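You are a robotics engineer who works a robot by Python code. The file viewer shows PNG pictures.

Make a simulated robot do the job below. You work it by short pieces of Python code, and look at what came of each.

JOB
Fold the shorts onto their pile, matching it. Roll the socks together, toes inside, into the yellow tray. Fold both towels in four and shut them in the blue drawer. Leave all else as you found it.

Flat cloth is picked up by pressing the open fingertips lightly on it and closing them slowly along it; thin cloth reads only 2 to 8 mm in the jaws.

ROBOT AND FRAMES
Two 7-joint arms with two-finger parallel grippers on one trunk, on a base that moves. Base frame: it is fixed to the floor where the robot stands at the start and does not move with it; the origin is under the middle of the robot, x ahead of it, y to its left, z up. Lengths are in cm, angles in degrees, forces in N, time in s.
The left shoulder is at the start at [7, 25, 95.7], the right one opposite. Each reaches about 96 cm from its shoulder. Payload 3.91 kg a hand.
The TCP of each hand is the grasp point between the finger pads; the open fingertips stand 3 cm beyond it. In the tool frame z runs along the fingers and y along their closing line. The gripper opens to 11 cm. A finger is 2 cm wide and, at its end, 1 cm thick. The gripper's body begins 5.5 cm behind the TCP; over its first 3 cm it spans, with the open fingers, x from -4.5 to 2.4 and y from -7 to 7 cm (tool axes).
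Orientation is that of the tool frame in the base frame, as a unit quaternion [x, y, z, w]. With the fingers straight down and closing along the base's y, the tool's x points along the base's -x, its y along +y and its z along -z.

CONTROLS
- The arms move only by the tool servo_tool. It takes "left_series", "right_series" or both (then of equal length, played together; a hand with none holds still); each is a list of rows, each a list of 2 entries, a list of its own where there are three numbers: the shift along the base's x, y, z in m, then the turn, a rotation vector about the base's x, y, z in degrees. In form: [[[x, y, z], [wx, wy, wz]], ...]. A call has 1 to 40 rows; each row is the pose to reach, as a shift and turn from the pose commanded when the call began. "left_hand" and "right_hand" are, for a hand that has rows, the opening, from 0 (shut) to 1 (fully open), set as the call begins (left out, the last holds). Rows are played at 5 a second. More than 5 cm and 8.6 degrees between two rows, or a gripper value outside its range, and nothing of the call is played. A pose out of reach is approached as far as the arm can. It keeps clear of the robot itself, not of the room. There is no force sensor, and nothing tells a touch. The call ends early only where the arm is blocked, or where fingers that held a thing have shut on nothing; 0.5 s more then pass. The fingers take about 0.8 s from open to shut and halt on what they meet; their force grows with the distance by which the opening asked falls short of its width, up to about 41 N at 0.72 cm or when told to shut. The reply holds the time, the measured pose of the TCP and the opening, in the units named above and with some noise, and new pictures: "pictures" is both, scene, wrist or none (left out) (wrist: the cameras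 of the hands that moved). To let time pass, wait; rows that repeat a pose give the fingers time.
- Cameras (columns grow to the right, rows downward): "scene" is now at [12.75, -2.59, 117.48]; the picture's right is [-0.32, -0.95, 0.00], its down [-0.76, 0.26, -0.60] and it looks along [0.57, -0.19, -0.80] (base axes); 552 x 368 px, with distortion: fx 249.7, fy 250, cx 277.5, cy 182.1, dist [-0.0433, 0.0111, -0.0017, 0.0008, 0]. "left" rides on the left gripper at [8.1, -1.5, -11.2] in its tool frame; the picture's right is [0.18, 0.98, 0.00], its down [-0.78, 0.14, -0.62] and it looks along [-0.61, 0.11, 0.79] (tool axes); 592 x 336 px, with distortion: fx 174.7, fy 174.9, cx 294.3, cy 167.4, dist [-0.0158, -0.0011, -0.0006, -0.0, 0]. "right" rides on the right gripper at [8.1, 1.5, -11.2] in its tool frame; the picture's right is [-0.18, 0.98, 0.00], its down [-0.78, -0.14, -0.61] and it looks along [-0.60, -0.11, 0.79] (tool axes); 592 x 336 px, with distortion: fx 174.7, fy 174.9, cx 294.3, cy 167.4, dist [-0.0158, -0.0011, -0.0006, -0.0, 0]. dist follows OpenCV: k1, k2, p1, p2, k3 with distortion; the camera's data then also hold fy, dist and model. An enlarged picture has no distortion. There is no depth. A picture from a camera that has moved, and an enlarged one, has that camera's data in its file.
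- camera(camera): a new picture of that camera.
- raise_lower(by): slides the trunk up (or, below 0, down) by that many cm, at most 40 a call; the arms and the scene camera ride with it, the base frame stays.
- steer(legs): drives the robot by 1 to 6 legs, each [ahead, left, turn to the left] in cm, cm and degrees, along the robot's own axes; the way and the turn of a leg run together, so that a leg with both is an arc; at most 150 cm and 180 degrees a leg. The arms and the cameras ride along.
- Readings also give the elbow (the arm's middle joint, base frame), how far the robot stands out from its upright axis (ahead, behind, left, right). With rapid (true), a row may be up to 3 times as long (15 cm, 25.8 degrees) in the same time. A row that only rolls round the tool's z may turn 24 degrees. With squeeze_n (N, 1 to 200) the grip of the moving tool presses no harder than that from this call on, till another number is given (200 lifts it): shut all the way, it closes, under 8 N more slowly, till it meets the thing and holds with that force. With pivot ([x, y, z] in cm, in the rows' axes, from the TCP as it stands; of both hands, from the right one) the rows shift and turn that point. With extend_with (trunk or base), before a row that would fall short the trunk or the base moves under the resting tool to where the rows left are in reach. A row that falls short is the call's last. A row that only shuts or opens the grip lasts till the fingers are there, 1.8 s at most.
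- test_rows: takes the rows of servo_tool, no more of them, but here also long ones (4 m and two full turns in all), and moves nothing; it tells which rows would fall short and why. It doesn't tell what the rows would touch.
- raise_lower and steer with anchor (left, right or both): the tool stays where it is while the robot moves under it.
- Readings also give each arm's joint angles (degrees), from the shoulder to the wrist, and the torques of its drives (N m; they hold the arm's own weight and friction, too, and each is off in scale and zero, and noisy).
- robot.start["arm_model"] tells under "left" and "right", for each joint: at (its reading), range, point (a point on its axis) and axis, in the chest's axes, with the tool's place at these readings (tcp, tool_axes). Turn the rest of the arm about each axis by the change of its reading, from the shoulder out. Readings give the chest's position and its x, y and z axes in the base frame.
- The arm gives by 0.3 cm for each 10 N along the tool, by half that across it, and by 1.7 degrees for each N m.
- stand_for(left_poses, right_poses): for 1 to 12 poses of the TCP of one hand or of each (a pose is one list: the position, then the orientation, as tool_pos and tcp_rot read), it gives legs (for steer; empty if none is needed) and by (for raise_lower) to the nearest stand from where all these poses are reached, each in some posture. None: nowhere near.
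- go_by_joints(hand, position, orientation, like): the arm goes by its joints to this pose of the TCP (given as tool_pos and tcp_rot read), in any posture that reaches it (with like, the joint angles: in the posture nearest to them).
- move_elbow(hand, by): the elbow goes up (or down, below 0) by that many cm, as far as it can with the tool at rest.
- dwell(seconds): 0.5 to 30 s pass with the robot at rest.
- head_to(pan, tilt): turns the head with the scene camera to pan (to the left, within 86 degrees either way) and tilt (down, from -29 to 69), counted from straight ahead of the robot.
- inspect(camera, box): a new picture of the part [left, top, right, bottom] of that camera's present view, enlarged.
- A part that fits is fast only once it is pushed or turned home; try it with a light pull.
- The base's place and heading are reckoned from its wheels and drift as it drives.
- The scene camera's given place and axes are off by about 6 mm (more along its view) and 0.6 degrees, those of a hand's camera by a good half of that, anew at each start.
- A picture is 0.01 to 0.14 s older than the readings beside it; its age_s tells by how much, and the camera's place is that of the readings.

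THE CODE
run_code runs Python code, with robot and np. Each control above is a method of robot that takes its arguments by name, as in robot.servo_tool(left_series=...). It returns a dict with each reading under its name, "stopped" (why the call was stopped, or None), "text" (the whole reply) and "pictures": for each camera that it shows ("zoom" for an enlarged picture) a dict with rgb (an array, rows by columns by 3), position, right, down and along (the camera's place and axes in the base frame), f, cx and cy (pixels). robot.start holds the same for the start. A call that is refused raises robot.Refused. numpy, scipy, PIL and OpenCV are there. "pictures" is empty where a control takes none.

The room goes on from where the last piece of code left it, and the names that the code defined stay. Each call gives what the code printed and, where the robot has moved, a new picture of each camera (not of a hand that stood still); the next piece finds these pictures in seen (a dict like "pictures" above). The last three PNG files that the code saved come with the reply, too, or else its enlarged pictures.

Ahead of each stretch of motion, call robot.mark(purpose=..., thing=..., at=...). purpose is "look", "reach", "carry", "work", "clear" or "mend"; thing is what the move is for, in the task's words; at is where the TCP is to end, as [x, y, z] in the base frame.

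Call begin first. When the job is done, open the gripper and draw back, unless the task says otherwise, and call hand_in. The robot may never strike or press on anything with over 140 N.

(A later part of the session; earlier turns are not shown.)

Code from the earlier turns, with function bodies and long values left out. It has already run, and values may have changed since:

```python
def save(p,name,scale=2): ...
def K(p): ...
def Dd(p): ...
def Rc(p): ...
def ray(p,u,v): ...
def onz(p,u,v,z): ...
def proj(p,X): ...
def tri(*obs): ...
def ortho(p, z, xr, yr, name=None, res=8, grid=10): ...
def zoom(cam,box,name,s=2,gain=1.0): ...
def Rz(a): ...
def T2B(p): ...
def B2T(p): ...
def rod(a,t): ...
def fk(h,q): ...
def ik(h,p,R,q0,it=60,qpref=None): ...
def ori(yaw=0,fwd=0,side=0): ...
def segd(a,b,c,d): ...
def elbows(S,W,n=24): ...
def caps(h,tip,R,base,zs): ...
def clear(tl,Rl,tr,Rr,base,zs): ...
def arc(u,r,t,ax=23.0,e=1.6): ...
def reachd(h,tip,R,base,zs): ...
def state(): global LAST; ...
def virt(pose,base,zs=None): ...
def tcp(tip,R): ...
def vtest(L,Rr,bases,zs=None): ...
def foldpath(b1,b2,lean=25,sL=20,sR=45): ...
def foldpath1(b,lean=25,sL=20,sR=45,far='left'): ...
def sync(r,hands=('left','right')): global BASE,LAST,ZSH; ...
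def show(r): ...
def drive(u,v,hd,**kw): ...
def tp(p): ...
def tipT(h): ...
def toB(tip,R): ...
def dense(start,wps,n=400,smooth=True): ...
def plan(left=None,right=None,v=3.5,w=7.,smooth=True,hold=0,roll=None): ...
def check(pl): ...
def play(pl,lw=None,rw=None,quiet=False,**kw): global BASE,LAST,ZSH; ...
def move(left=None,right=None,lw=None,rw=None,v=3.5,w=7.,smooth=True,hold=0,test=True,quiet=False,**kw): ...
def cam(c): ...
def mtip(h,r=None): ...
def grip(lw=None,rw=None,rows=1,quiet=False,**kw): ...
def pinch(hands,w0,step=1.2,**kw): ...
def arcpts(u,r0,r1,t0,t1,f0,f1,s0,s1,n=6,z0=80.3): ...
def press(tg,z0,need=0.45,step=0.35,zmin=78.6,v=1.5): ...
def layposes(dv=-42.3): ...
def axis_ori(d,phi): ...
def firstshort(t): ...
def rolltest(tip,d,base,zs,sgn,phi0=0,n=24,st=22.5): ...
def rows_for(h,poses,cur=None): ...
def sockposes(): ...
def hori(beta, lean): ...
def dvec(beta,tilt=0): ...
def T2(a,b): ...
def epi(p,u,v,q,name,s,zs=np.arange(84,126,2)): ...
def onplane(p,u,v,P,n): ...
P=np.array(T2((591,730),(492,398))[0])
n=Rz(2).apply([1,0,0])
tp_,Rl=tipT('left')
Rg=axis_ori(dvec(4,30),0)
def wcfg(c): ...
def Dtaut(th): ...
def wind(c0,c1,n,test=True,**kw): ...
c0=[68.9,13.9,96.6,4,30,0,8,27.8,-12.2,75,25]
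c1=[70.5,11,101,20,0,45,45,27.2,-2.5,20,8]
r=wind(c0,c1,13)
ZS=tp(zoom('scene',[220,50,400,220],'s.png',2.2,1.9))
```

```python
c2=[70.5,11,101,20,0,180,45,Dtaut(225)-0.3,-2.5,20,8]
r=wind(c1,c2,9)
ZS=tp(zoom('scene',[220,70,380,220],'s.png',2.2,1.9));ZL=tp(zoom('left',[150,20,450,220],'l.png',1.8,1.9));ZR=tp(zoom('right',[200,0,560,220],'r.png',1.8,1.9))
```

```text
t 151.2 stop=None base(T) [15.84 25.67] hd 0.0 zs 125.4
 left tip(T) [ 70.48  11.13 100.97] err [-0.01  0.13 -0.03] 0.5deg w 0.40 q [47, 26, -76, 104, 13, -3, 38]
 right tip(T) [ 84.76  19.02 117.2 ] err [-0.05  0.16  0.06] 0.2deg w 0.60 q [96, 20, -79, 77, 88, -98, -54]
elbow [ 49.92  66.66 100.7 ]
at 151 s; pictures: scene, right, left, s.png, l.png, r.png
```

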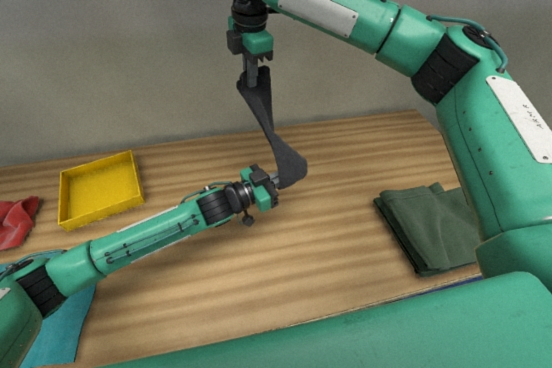

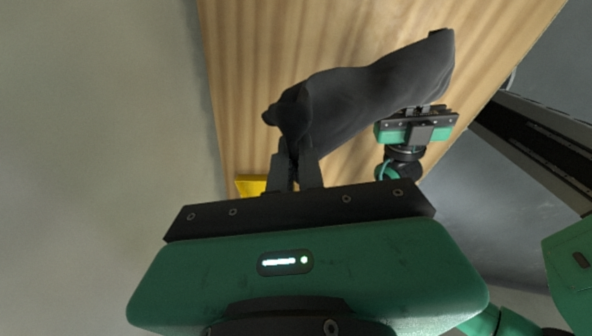

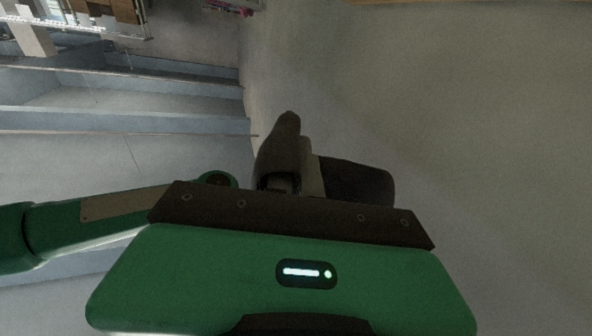

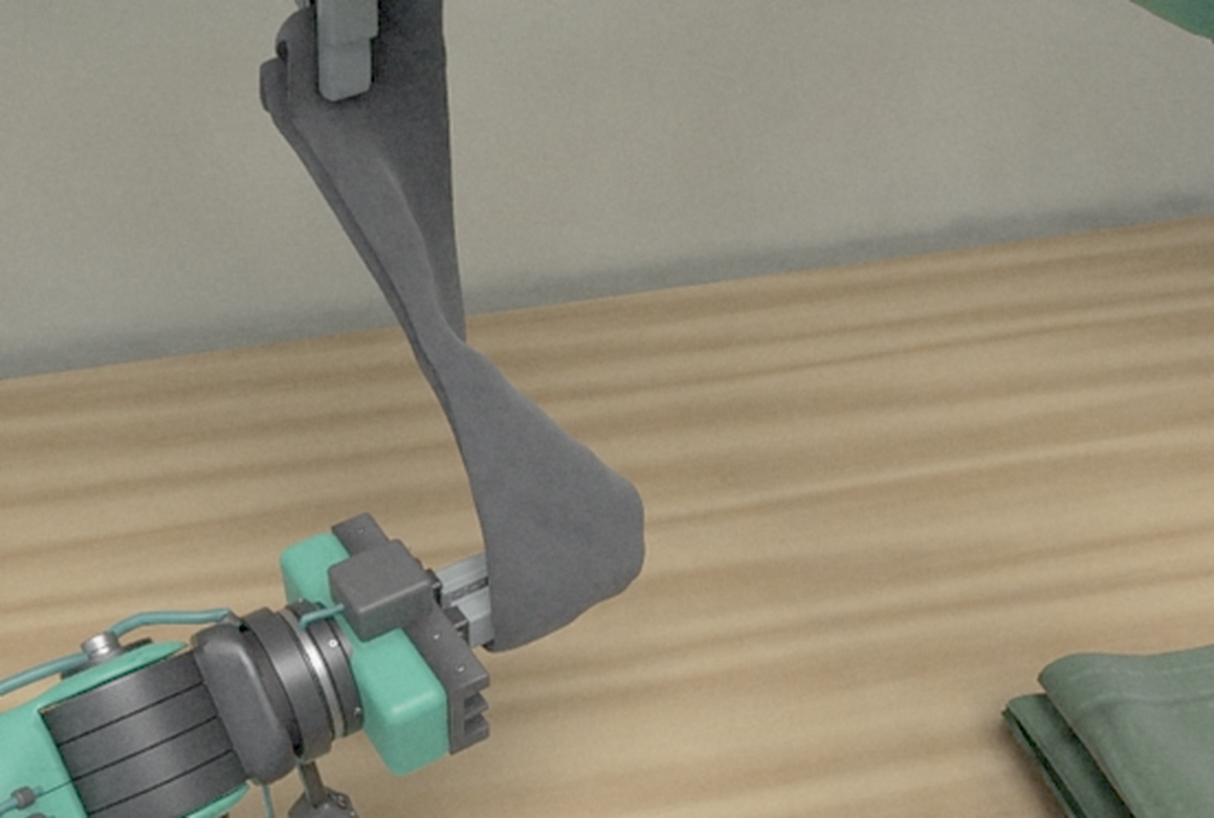

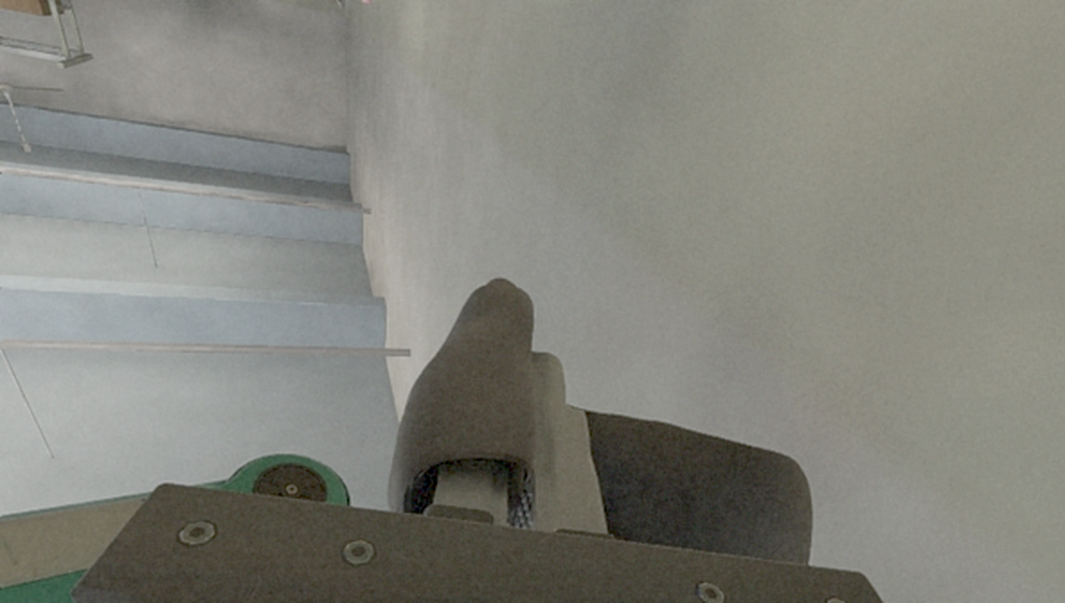

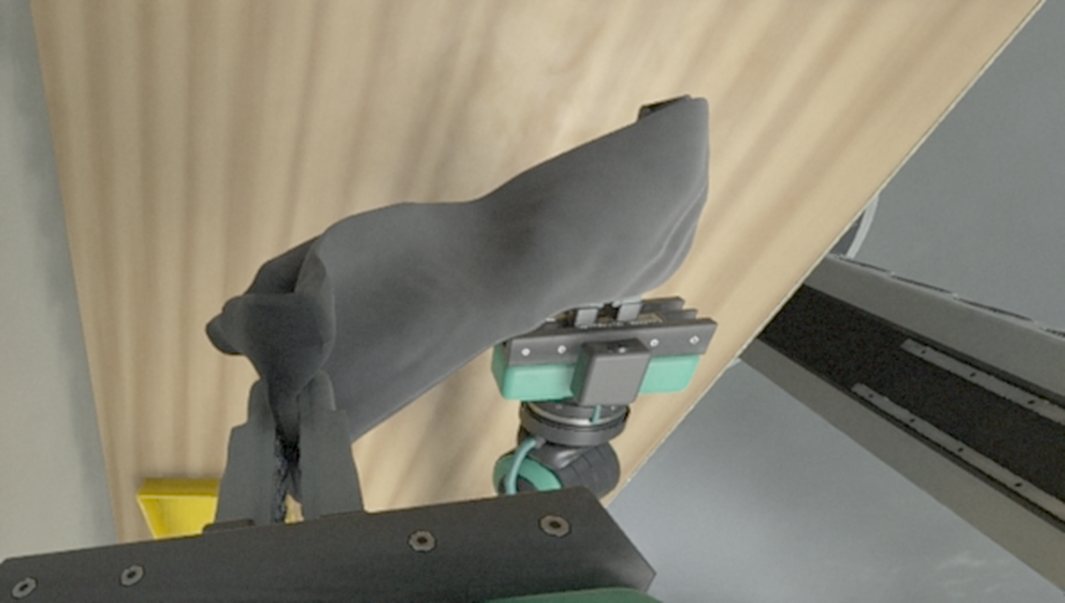

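```python
c3=[70.5,11,101,20,0,285,45,Dtaut(330)-0.3,-5.5,20,8]
r=wind(c2,c3,7)
ZS=tp(zoom('scene',[220,80,370,215],'s.png',2.2,1.9));ZL=tp(zoom('left',[150,20,450,220],'l.png',1.8,1.9));ZR=tp(zoom('right',[200,0,560,220],'r.png',1.8,1.9))
```

```text
t 153.3 stop=None base(T) [15.84 25.67] hd 0.0 zs 125.4
 left tip(T) [ 70.44  11.14 101.01] err [-0.07  0.14  0.01] 0.1deg w 0.40 q [51, 27, -80, 104, -38, -5, -14]
 right tip(T) [ 81.37  21.   114.65] err [-0.05  0.18  0.03] 0.3deg w 0.60 q [94, 21, -79, 85, 87, -97, -47]
elbow [ 51.17  67.03 102.41]
at 154 s; pictures: scene, right, left, s.png, l.png, r.png
```

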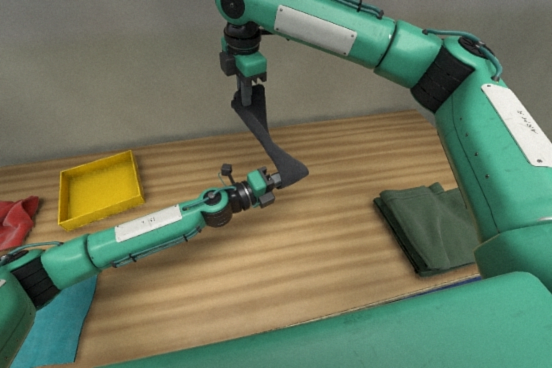

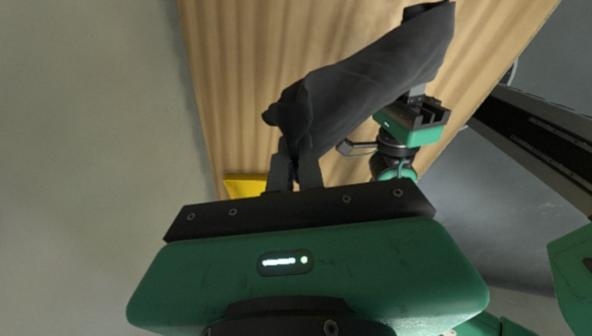

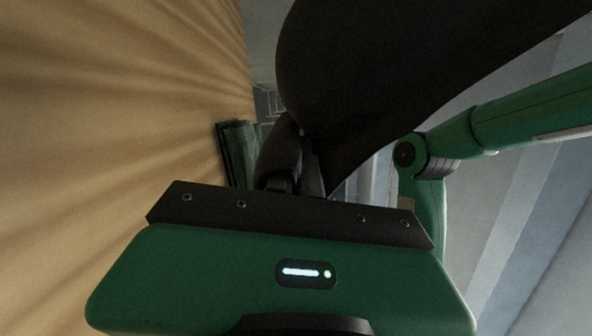

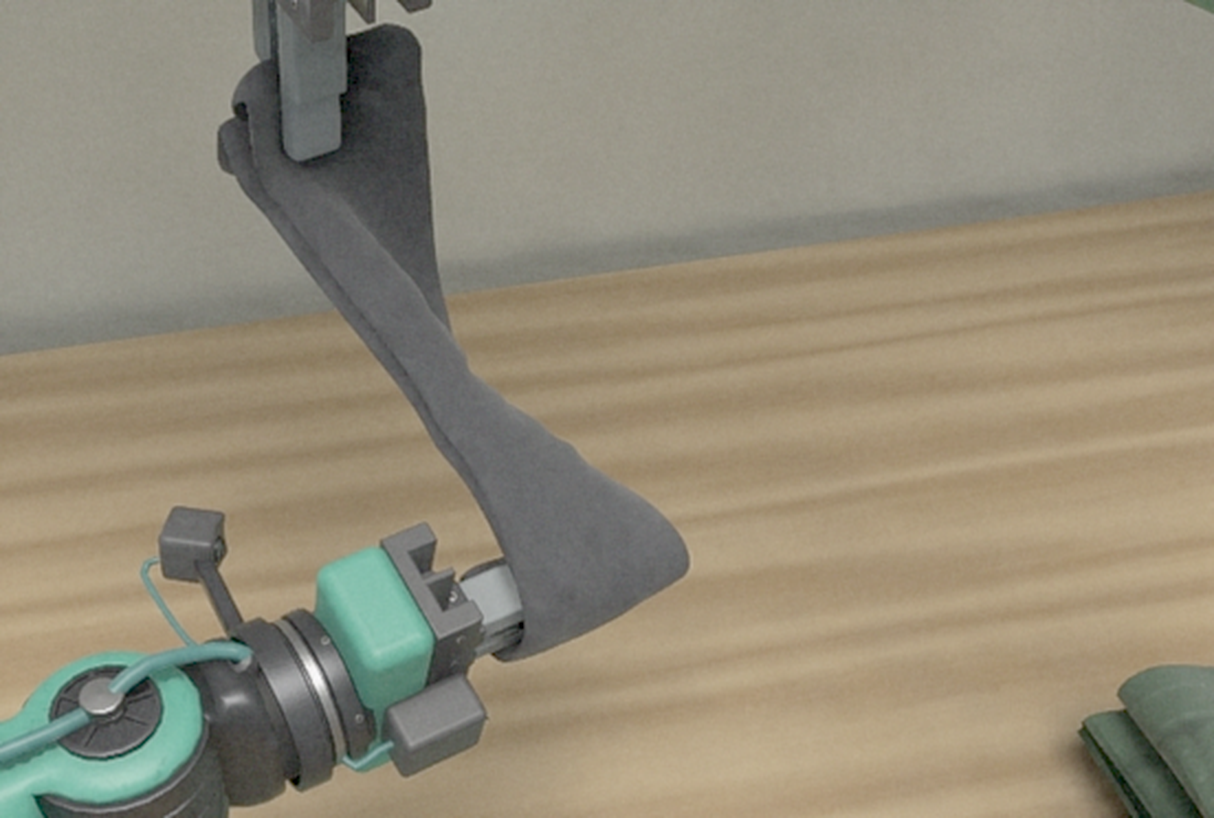

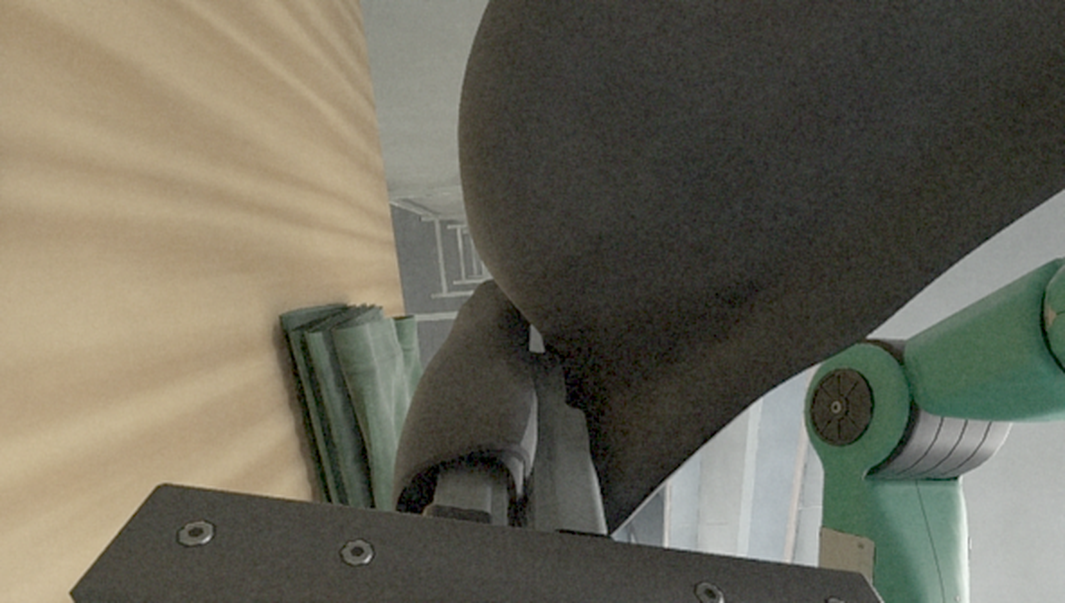

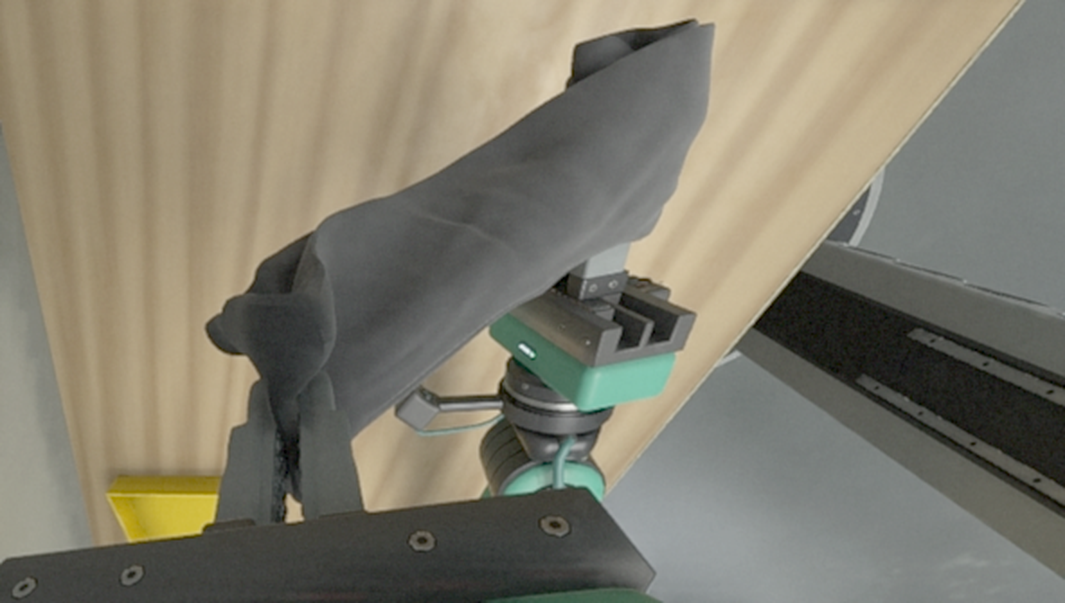

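```python
c4=[70.5,11,101,20,0,385,45,Dtaut(430)-0.2,-4.8,20,8]
r=wind(c3,c4,7)
ZS=tp(zoom('scene',[220,90,360,215],'s.png',2.2,1.9));ZL=tp(zoom('left',[130,0,450,210],'l.png',1.8,1.9));ZR=tp(zoom('right',[200,0,560,220],'r.png',1.8,1.9))
```

```text
t 155.6 stop=None base(T) [15.84 25.67] hd 0.0 zs 125.6
 left tip(T) [ 70.45  11.12 101.  ] err [-0.03  0.13 -0.01] 0.4deg w 0.40 q [67, 27, -100, 104, -74, -18, -66]
 right tip(T) [ 79.4   19.48 112.28] err [-0.07  0.12 -0.02] 0.4deg w 0.60 q [92, 25, -80, 91, 86, -96, -44]
elbow [ 56.06  67.05 110.7 ]
at 156 s; pictures: scene, right, left, s.png, l.png, r.png
```

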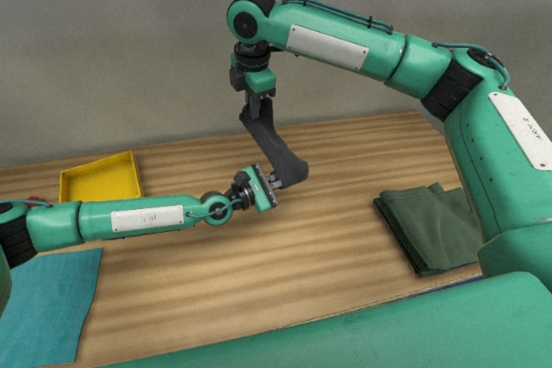

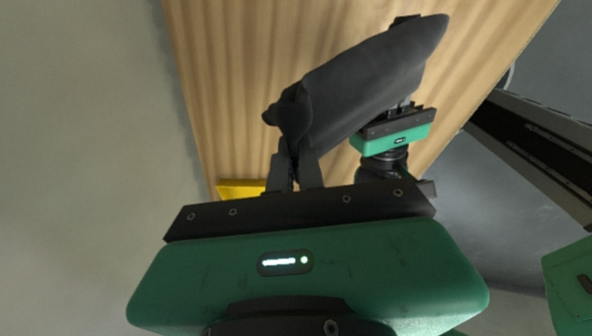

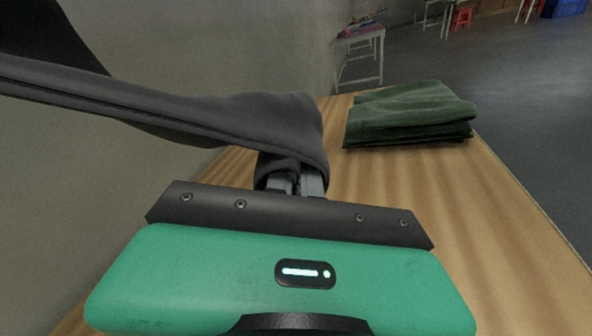

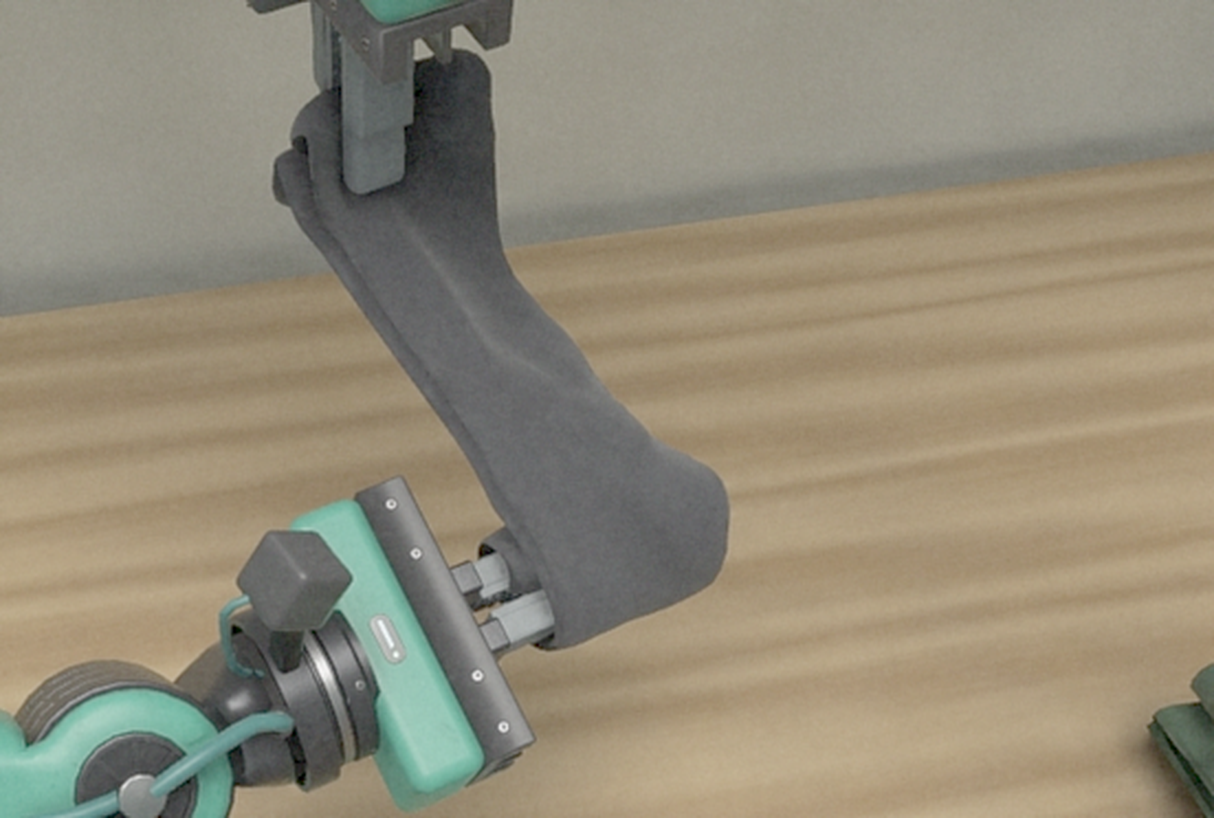

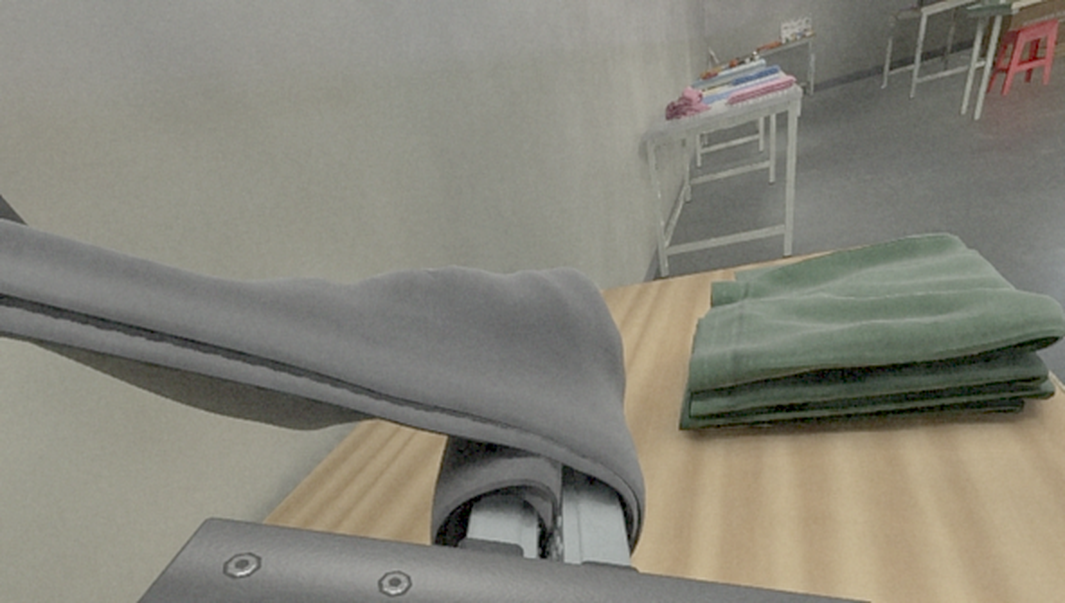

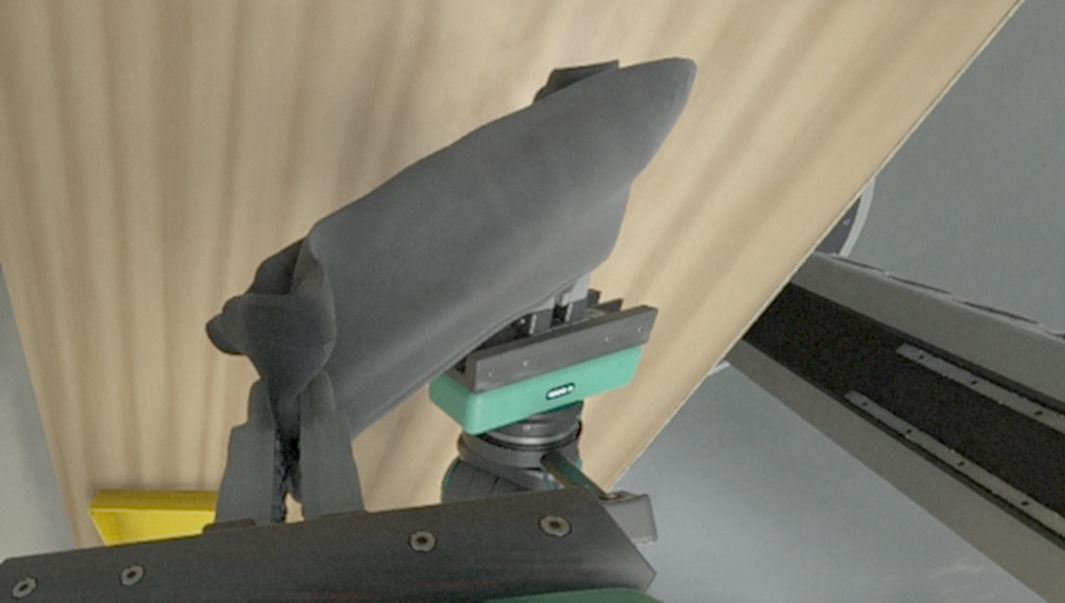

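```python
c5=[70.5,11,101,20,0,485,55,Dtaut(540)+0.1,-3.8,20,3]
r=wind(c4,c5,7)
ZS=tp(zoom('scene',[225,100,355,210],'s.png',2.2,1.9));ZL=tp(zoom('left',[130,0,450,210],'l.png',1.8,1.9));ZR=tp(zoom('right',[200,0,560,220],'r.png',1.8,1.9))
```

```text
t 160.5 stop=None base(T) [15.84 25.67] hd 0.0 zs 125.6
 left tip(T) [ 70.55  11.19 101.08] err [0.07 0.2  0.09] 0.3deg w 0.40 q [83, 21, -120, 104, -72, -34, -154]
 right tip(T) [ 78.15  17.99 107.72] err [-0.16  0.1  -0.07] 0.3deg w 0.60 q [89, 26, -82, 91, 87, -96, -45]
elbow [ 60.11  63.77 120.1 ]
at 161 s; pictures: scene, right, left, s.png, l.png, r.png
```

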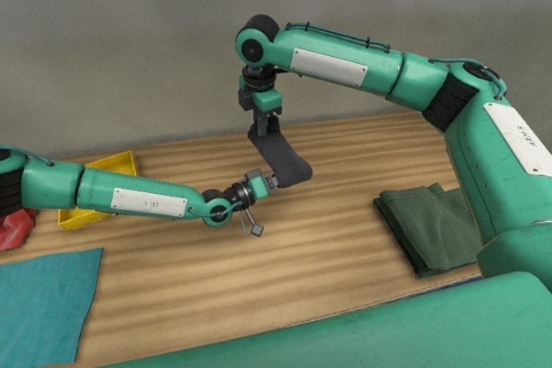

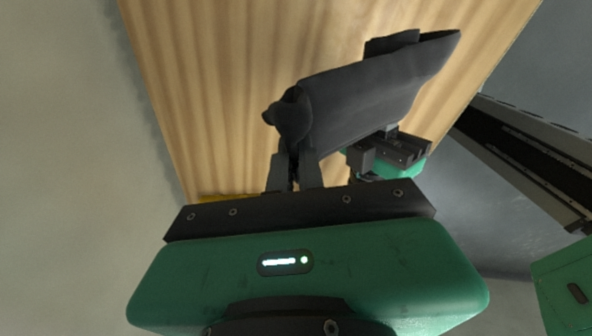

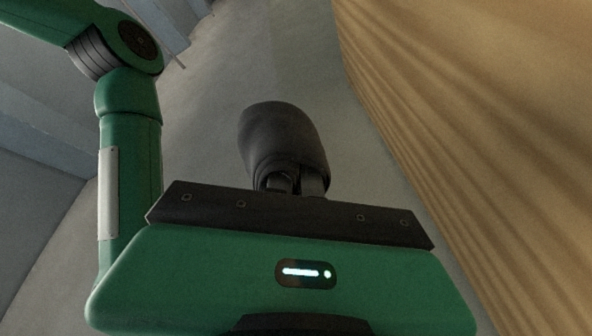

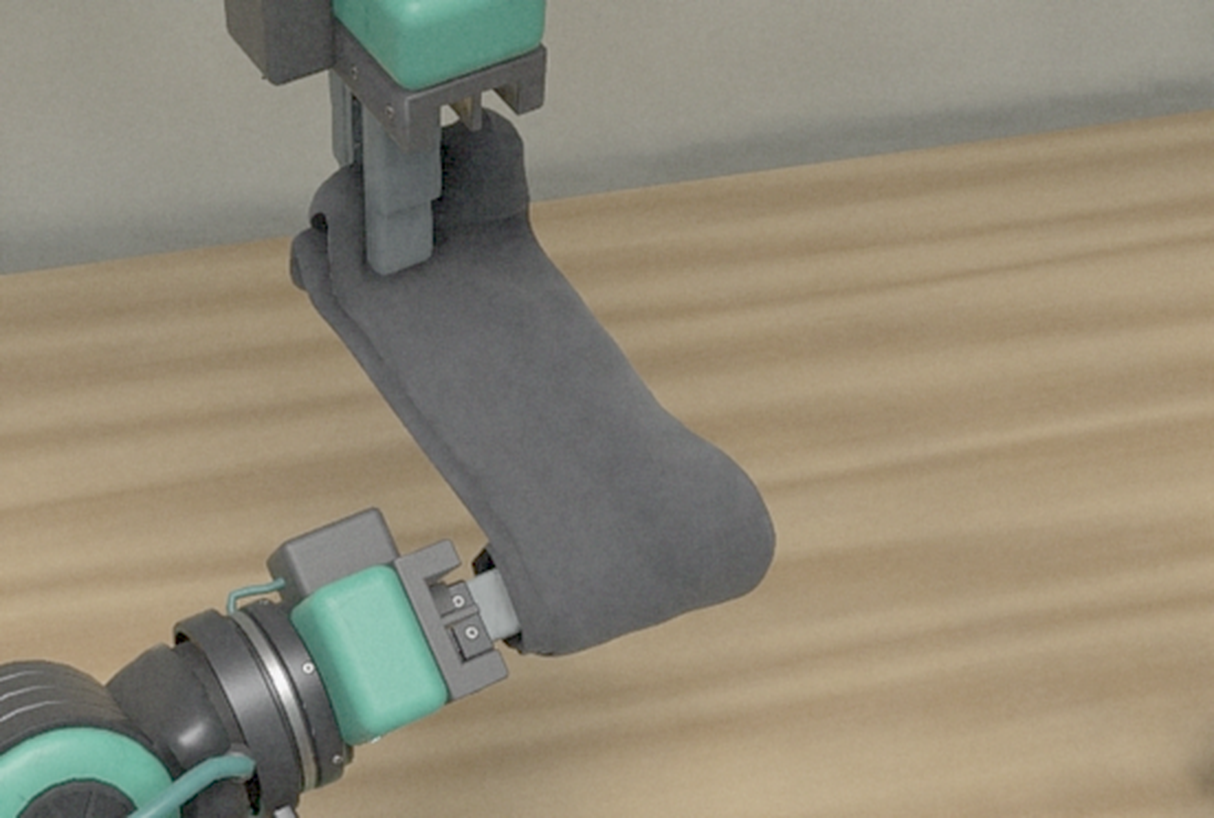

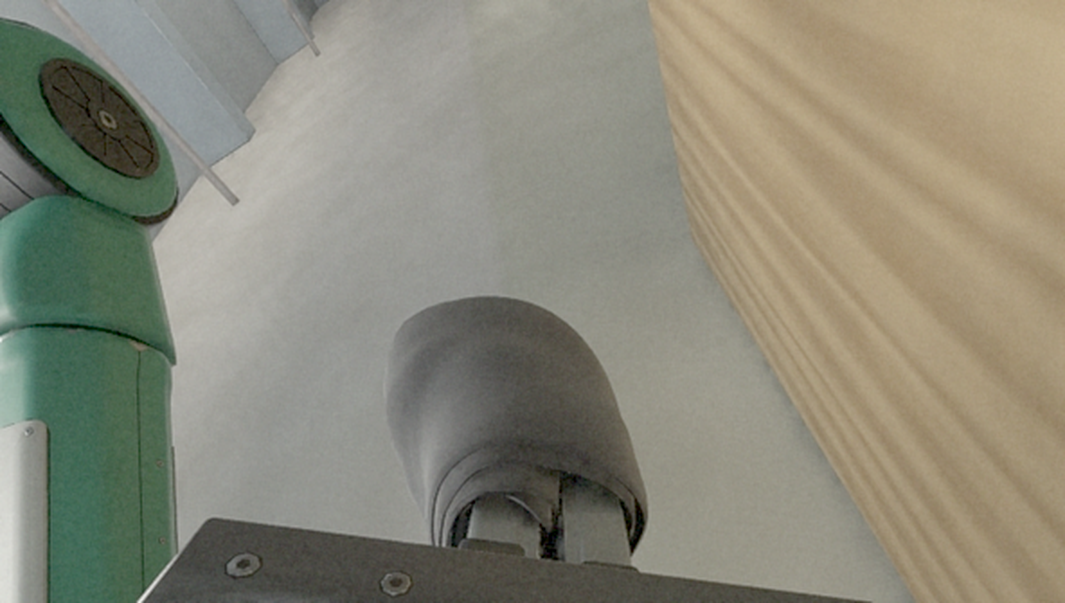

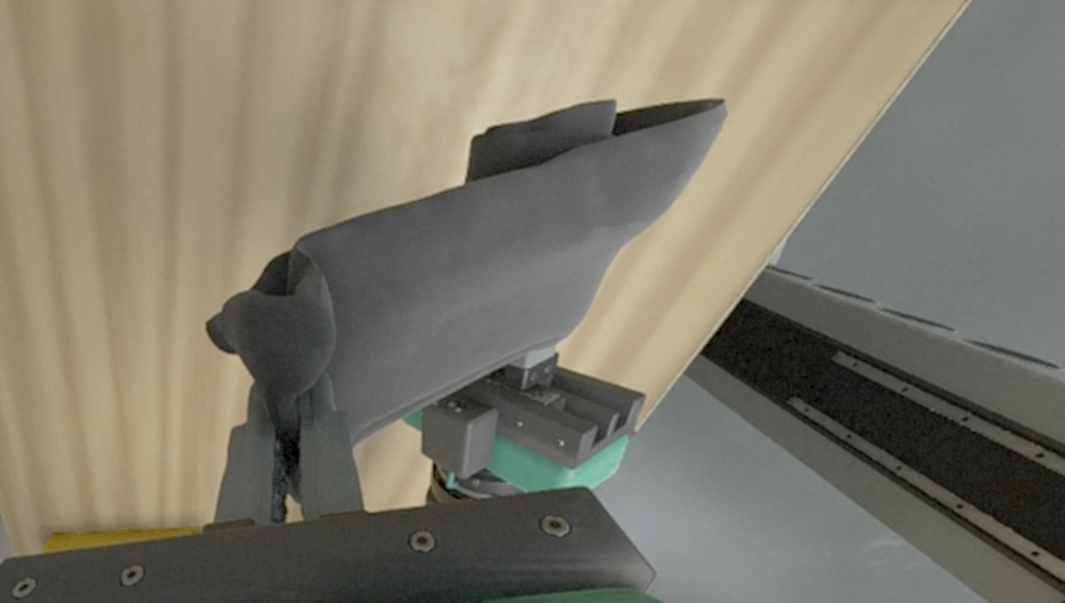

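```python
def windtest(c0,c1,n):
    c0=np.array(c0,float);c1=np.array(c1,float);L=[];Rr=[]
    for s in np.linspace(0,1,n+1)[1:]:
        l,r_=wcfg(c0+(c1-c0)*s);L.append(toB(*l));Rr.append(toB(*r_))
    return check({'left':L,'right':Rr})
for phi,om in ((520,70),(545,70),(565,70),(585,70),(565,90),(565,105)):
    print(phi,om,Dtaut(phi+om),windtest(c5,[70.5,11,101,20,0,phi,om,Dtaut(phi+om)+.2,-3.0,20,0],10)[:220])
```

```text
520 70 9.666666666666668 every row is in reach
545 70 8.625 left hand would fall short: row 6, 7, 8, 9, 10 (row 6: joint 3, 7 at its end (1 is at the shoulder); short by 0.0 cm and 3.0 degrees; another posture of the arm reaches the last pose; with extend_with the robot looks for
565 70 7.791666666666667 left hand would fall short: row 5, 6, 7, 8, 9, 10 (row 5: joint 3, 7 at its end (1 is at the shoulder); short by 0.1 cm and 7.0 degrees; another posture of the arm reaches the last pose; with extend_with the robot looks 
585 70 6.958333333333334 left hand would fall short: row 4, 5, 6, 7, 8, 9, 10 (row 4: joint 3, 7 at its end (1 is at the shoulder); short by 0.1 cm and 7.0 degrees; another posture of the arm reaches the last pose; with extend_with the robot loo
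565 90 6.958333333333334 left hand would fall short: row 5, 6, 7, 8, 9, 10 (row 5: joint 3, 7 at its end (1 is at the shoulder); short by 0.1 cm and 7.0 degrees; another posture of the arm reaches the last pose; with extend_with the robot looks 
565 105 6.333333333333334 left hand would fall short: row 5, 6, 7, 8, 9, 10 (row 5: joint 3, 7 at its end (1 is at the shoulder); short by 0.1 cm and 7.0 degrees; another posture of the arm reaches the last pose; with extend_with the robot looks
at 164 s; pictures: scene
```

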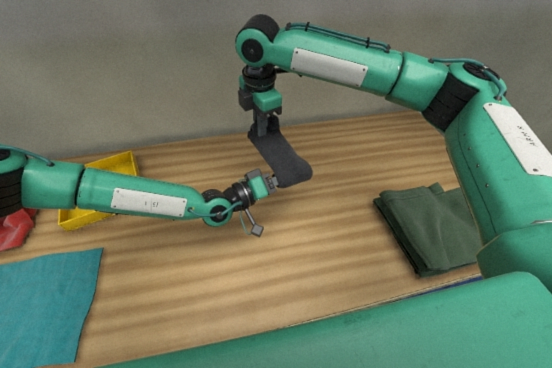

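```python
for om in (125,115,105,95):
    c6=[70.5,11,101,20,0,518,om,Dtaut(518+om)+.2,-2.2,20,-18]
    t=windtest(c5,c6,8); print(om,t[:200])
    if 'short' not in t: break
if 'short' not in t:
    r=wind(c5,c6,8)
    ZS=tp(zoom('scene',[230,115,350,210],'s.png',2.2,1.9));ZL=tp(zoom('left',[170,40,450,210],'l.png',1.8,2.1));ZR=tp(zoom('right',[200,0,560,220],'r.png',1.8,1.9))
```

```text
125 every row is in reach
t 166.1 stop=None base(T) [15.84 25.67] hd 0.0 zs 125.4
 left tip(T) [ 70.49  11.13 100.85] err [-0.01  0.13 -0.14] 0.2deg w 0.40 q [102, 3, -147, 104, -62, -60, -173]
 right tip(T) [75.52 15.34 96.75] err [-0.12  0.12  0.14] 0.2deg w 0.56 q [81, 22, -87, 80, 93, -102, -52]
elbow [ 62.03  52.2  132.08]
at 167 s; pictures: scene, right, left, s.png, l.png, r.png
```

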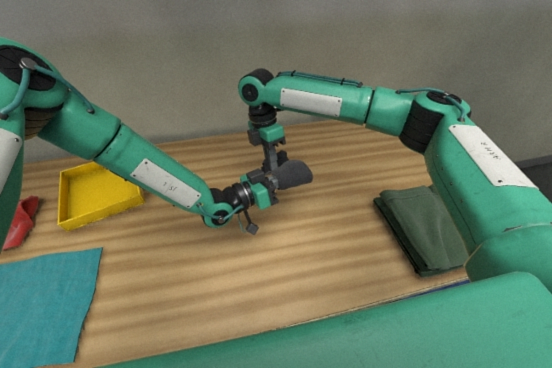

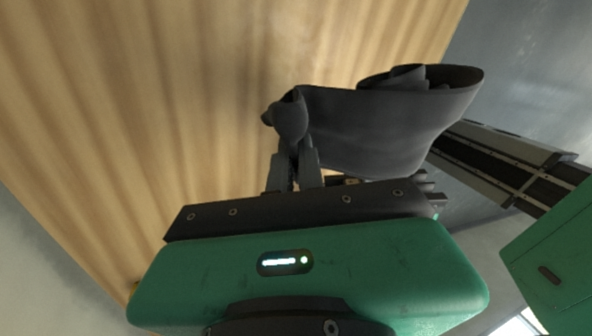

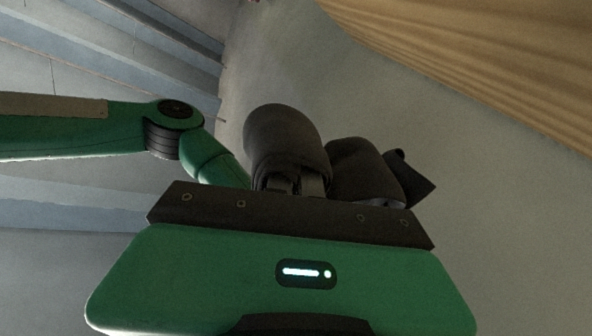

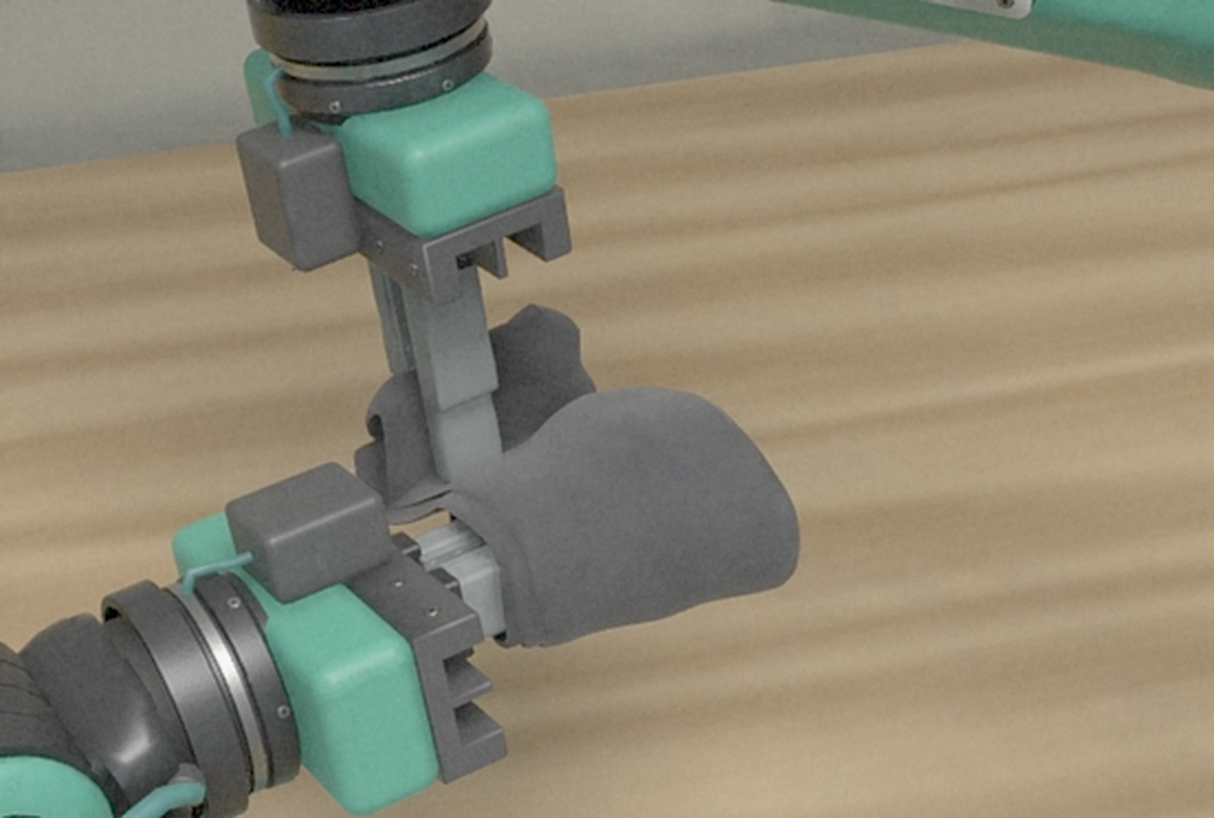

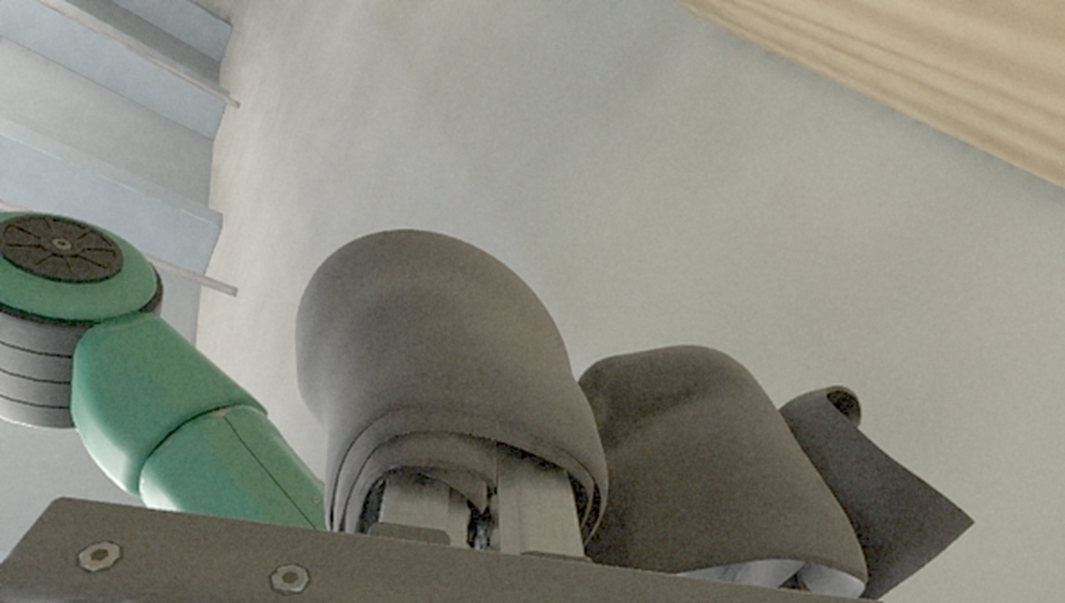

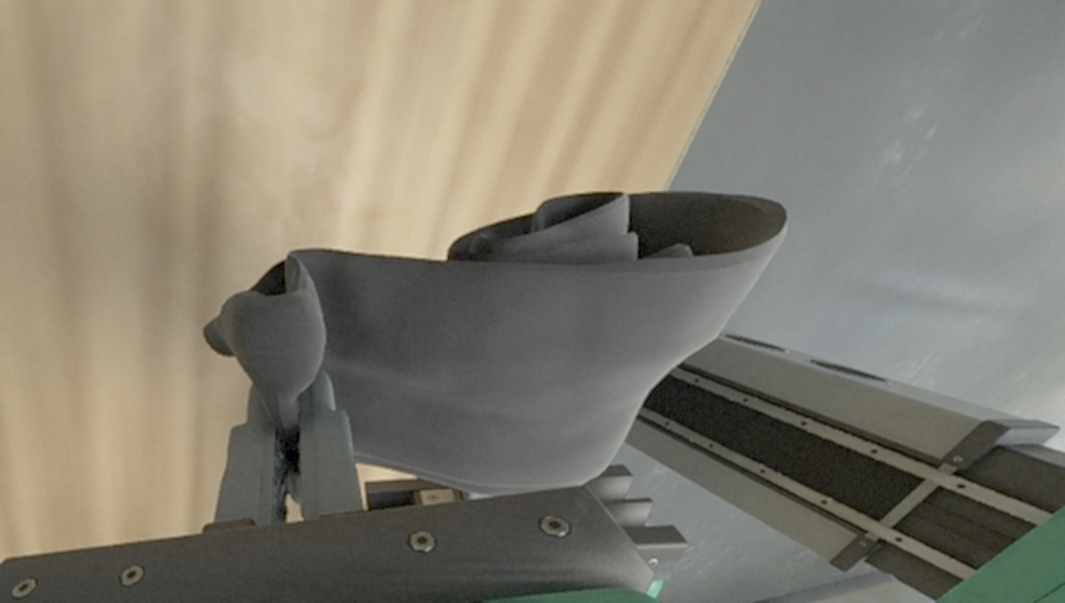

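```python
dS=dvec(20);nS=Rz(20).apply([1,0,0]);tS=np.array([70.5,11,101.])
def rp(a,n,z): return tS+a*dS+n*nS+[0,0,z]
robot.mark(purpose="clear",thing="socks (let go of the cuffs)",at=list(T2B(rp(1.8,8,7))))
r=move(right=[(rp(-2.2,7.6,-3.6),hori(20,-20))],rw=4,hold=2,squeeze_n=200)
r=move(right=[(rp(-1.5,10,1),hori(20,-28)),(rp(1.8,6.5,7),hori(20,-38))],v=2.5)
ZS=tp(zoom('scene',[230,115,350,210],'s.png',2.2,1.9));ZL=tp(zoom('left',[170,20,470,210],'l.png',1.8,2.1));ZR=tp(zoom('right',[140,20,460,220],'r.png',1.8,1.9))
```

```text
t 168.3 stop=None base(T) [15.84 25.67] hd 0.0 zs 125.4
 left tip(T) [ 70.47  11.09 100.97] err [-0.03  0.09 -0.03] 0.3deg w 0.40 q [102, 3, -147, 104, -61, -60, -173]
 right tip(T) [76.87 15.87 97.41] err [-0.02  0.2   0.01] 0.2deg w 3.96 q [82, 20, -87, 75, 94, -104, -54]
t 169.9 stop=None base(T) [15.84 25.67] hd 0.0 zs 125.5
 left tip(T) [ 70.47  11.12 100.94] err [-0.03  0.12 -0.06] 0.3deg w 0.40 q [102, 3, -147, 104, -61, -60, -173]
 right tip(T) [ 77.24  11.76 108.08] err [0.01 0.22 0.09] 0.2deg w 3.96 q [100, 14, -110, 60, 122, -115, -65]
at 171 s; pictures: scene, right, s.png, l.png, r.png
```

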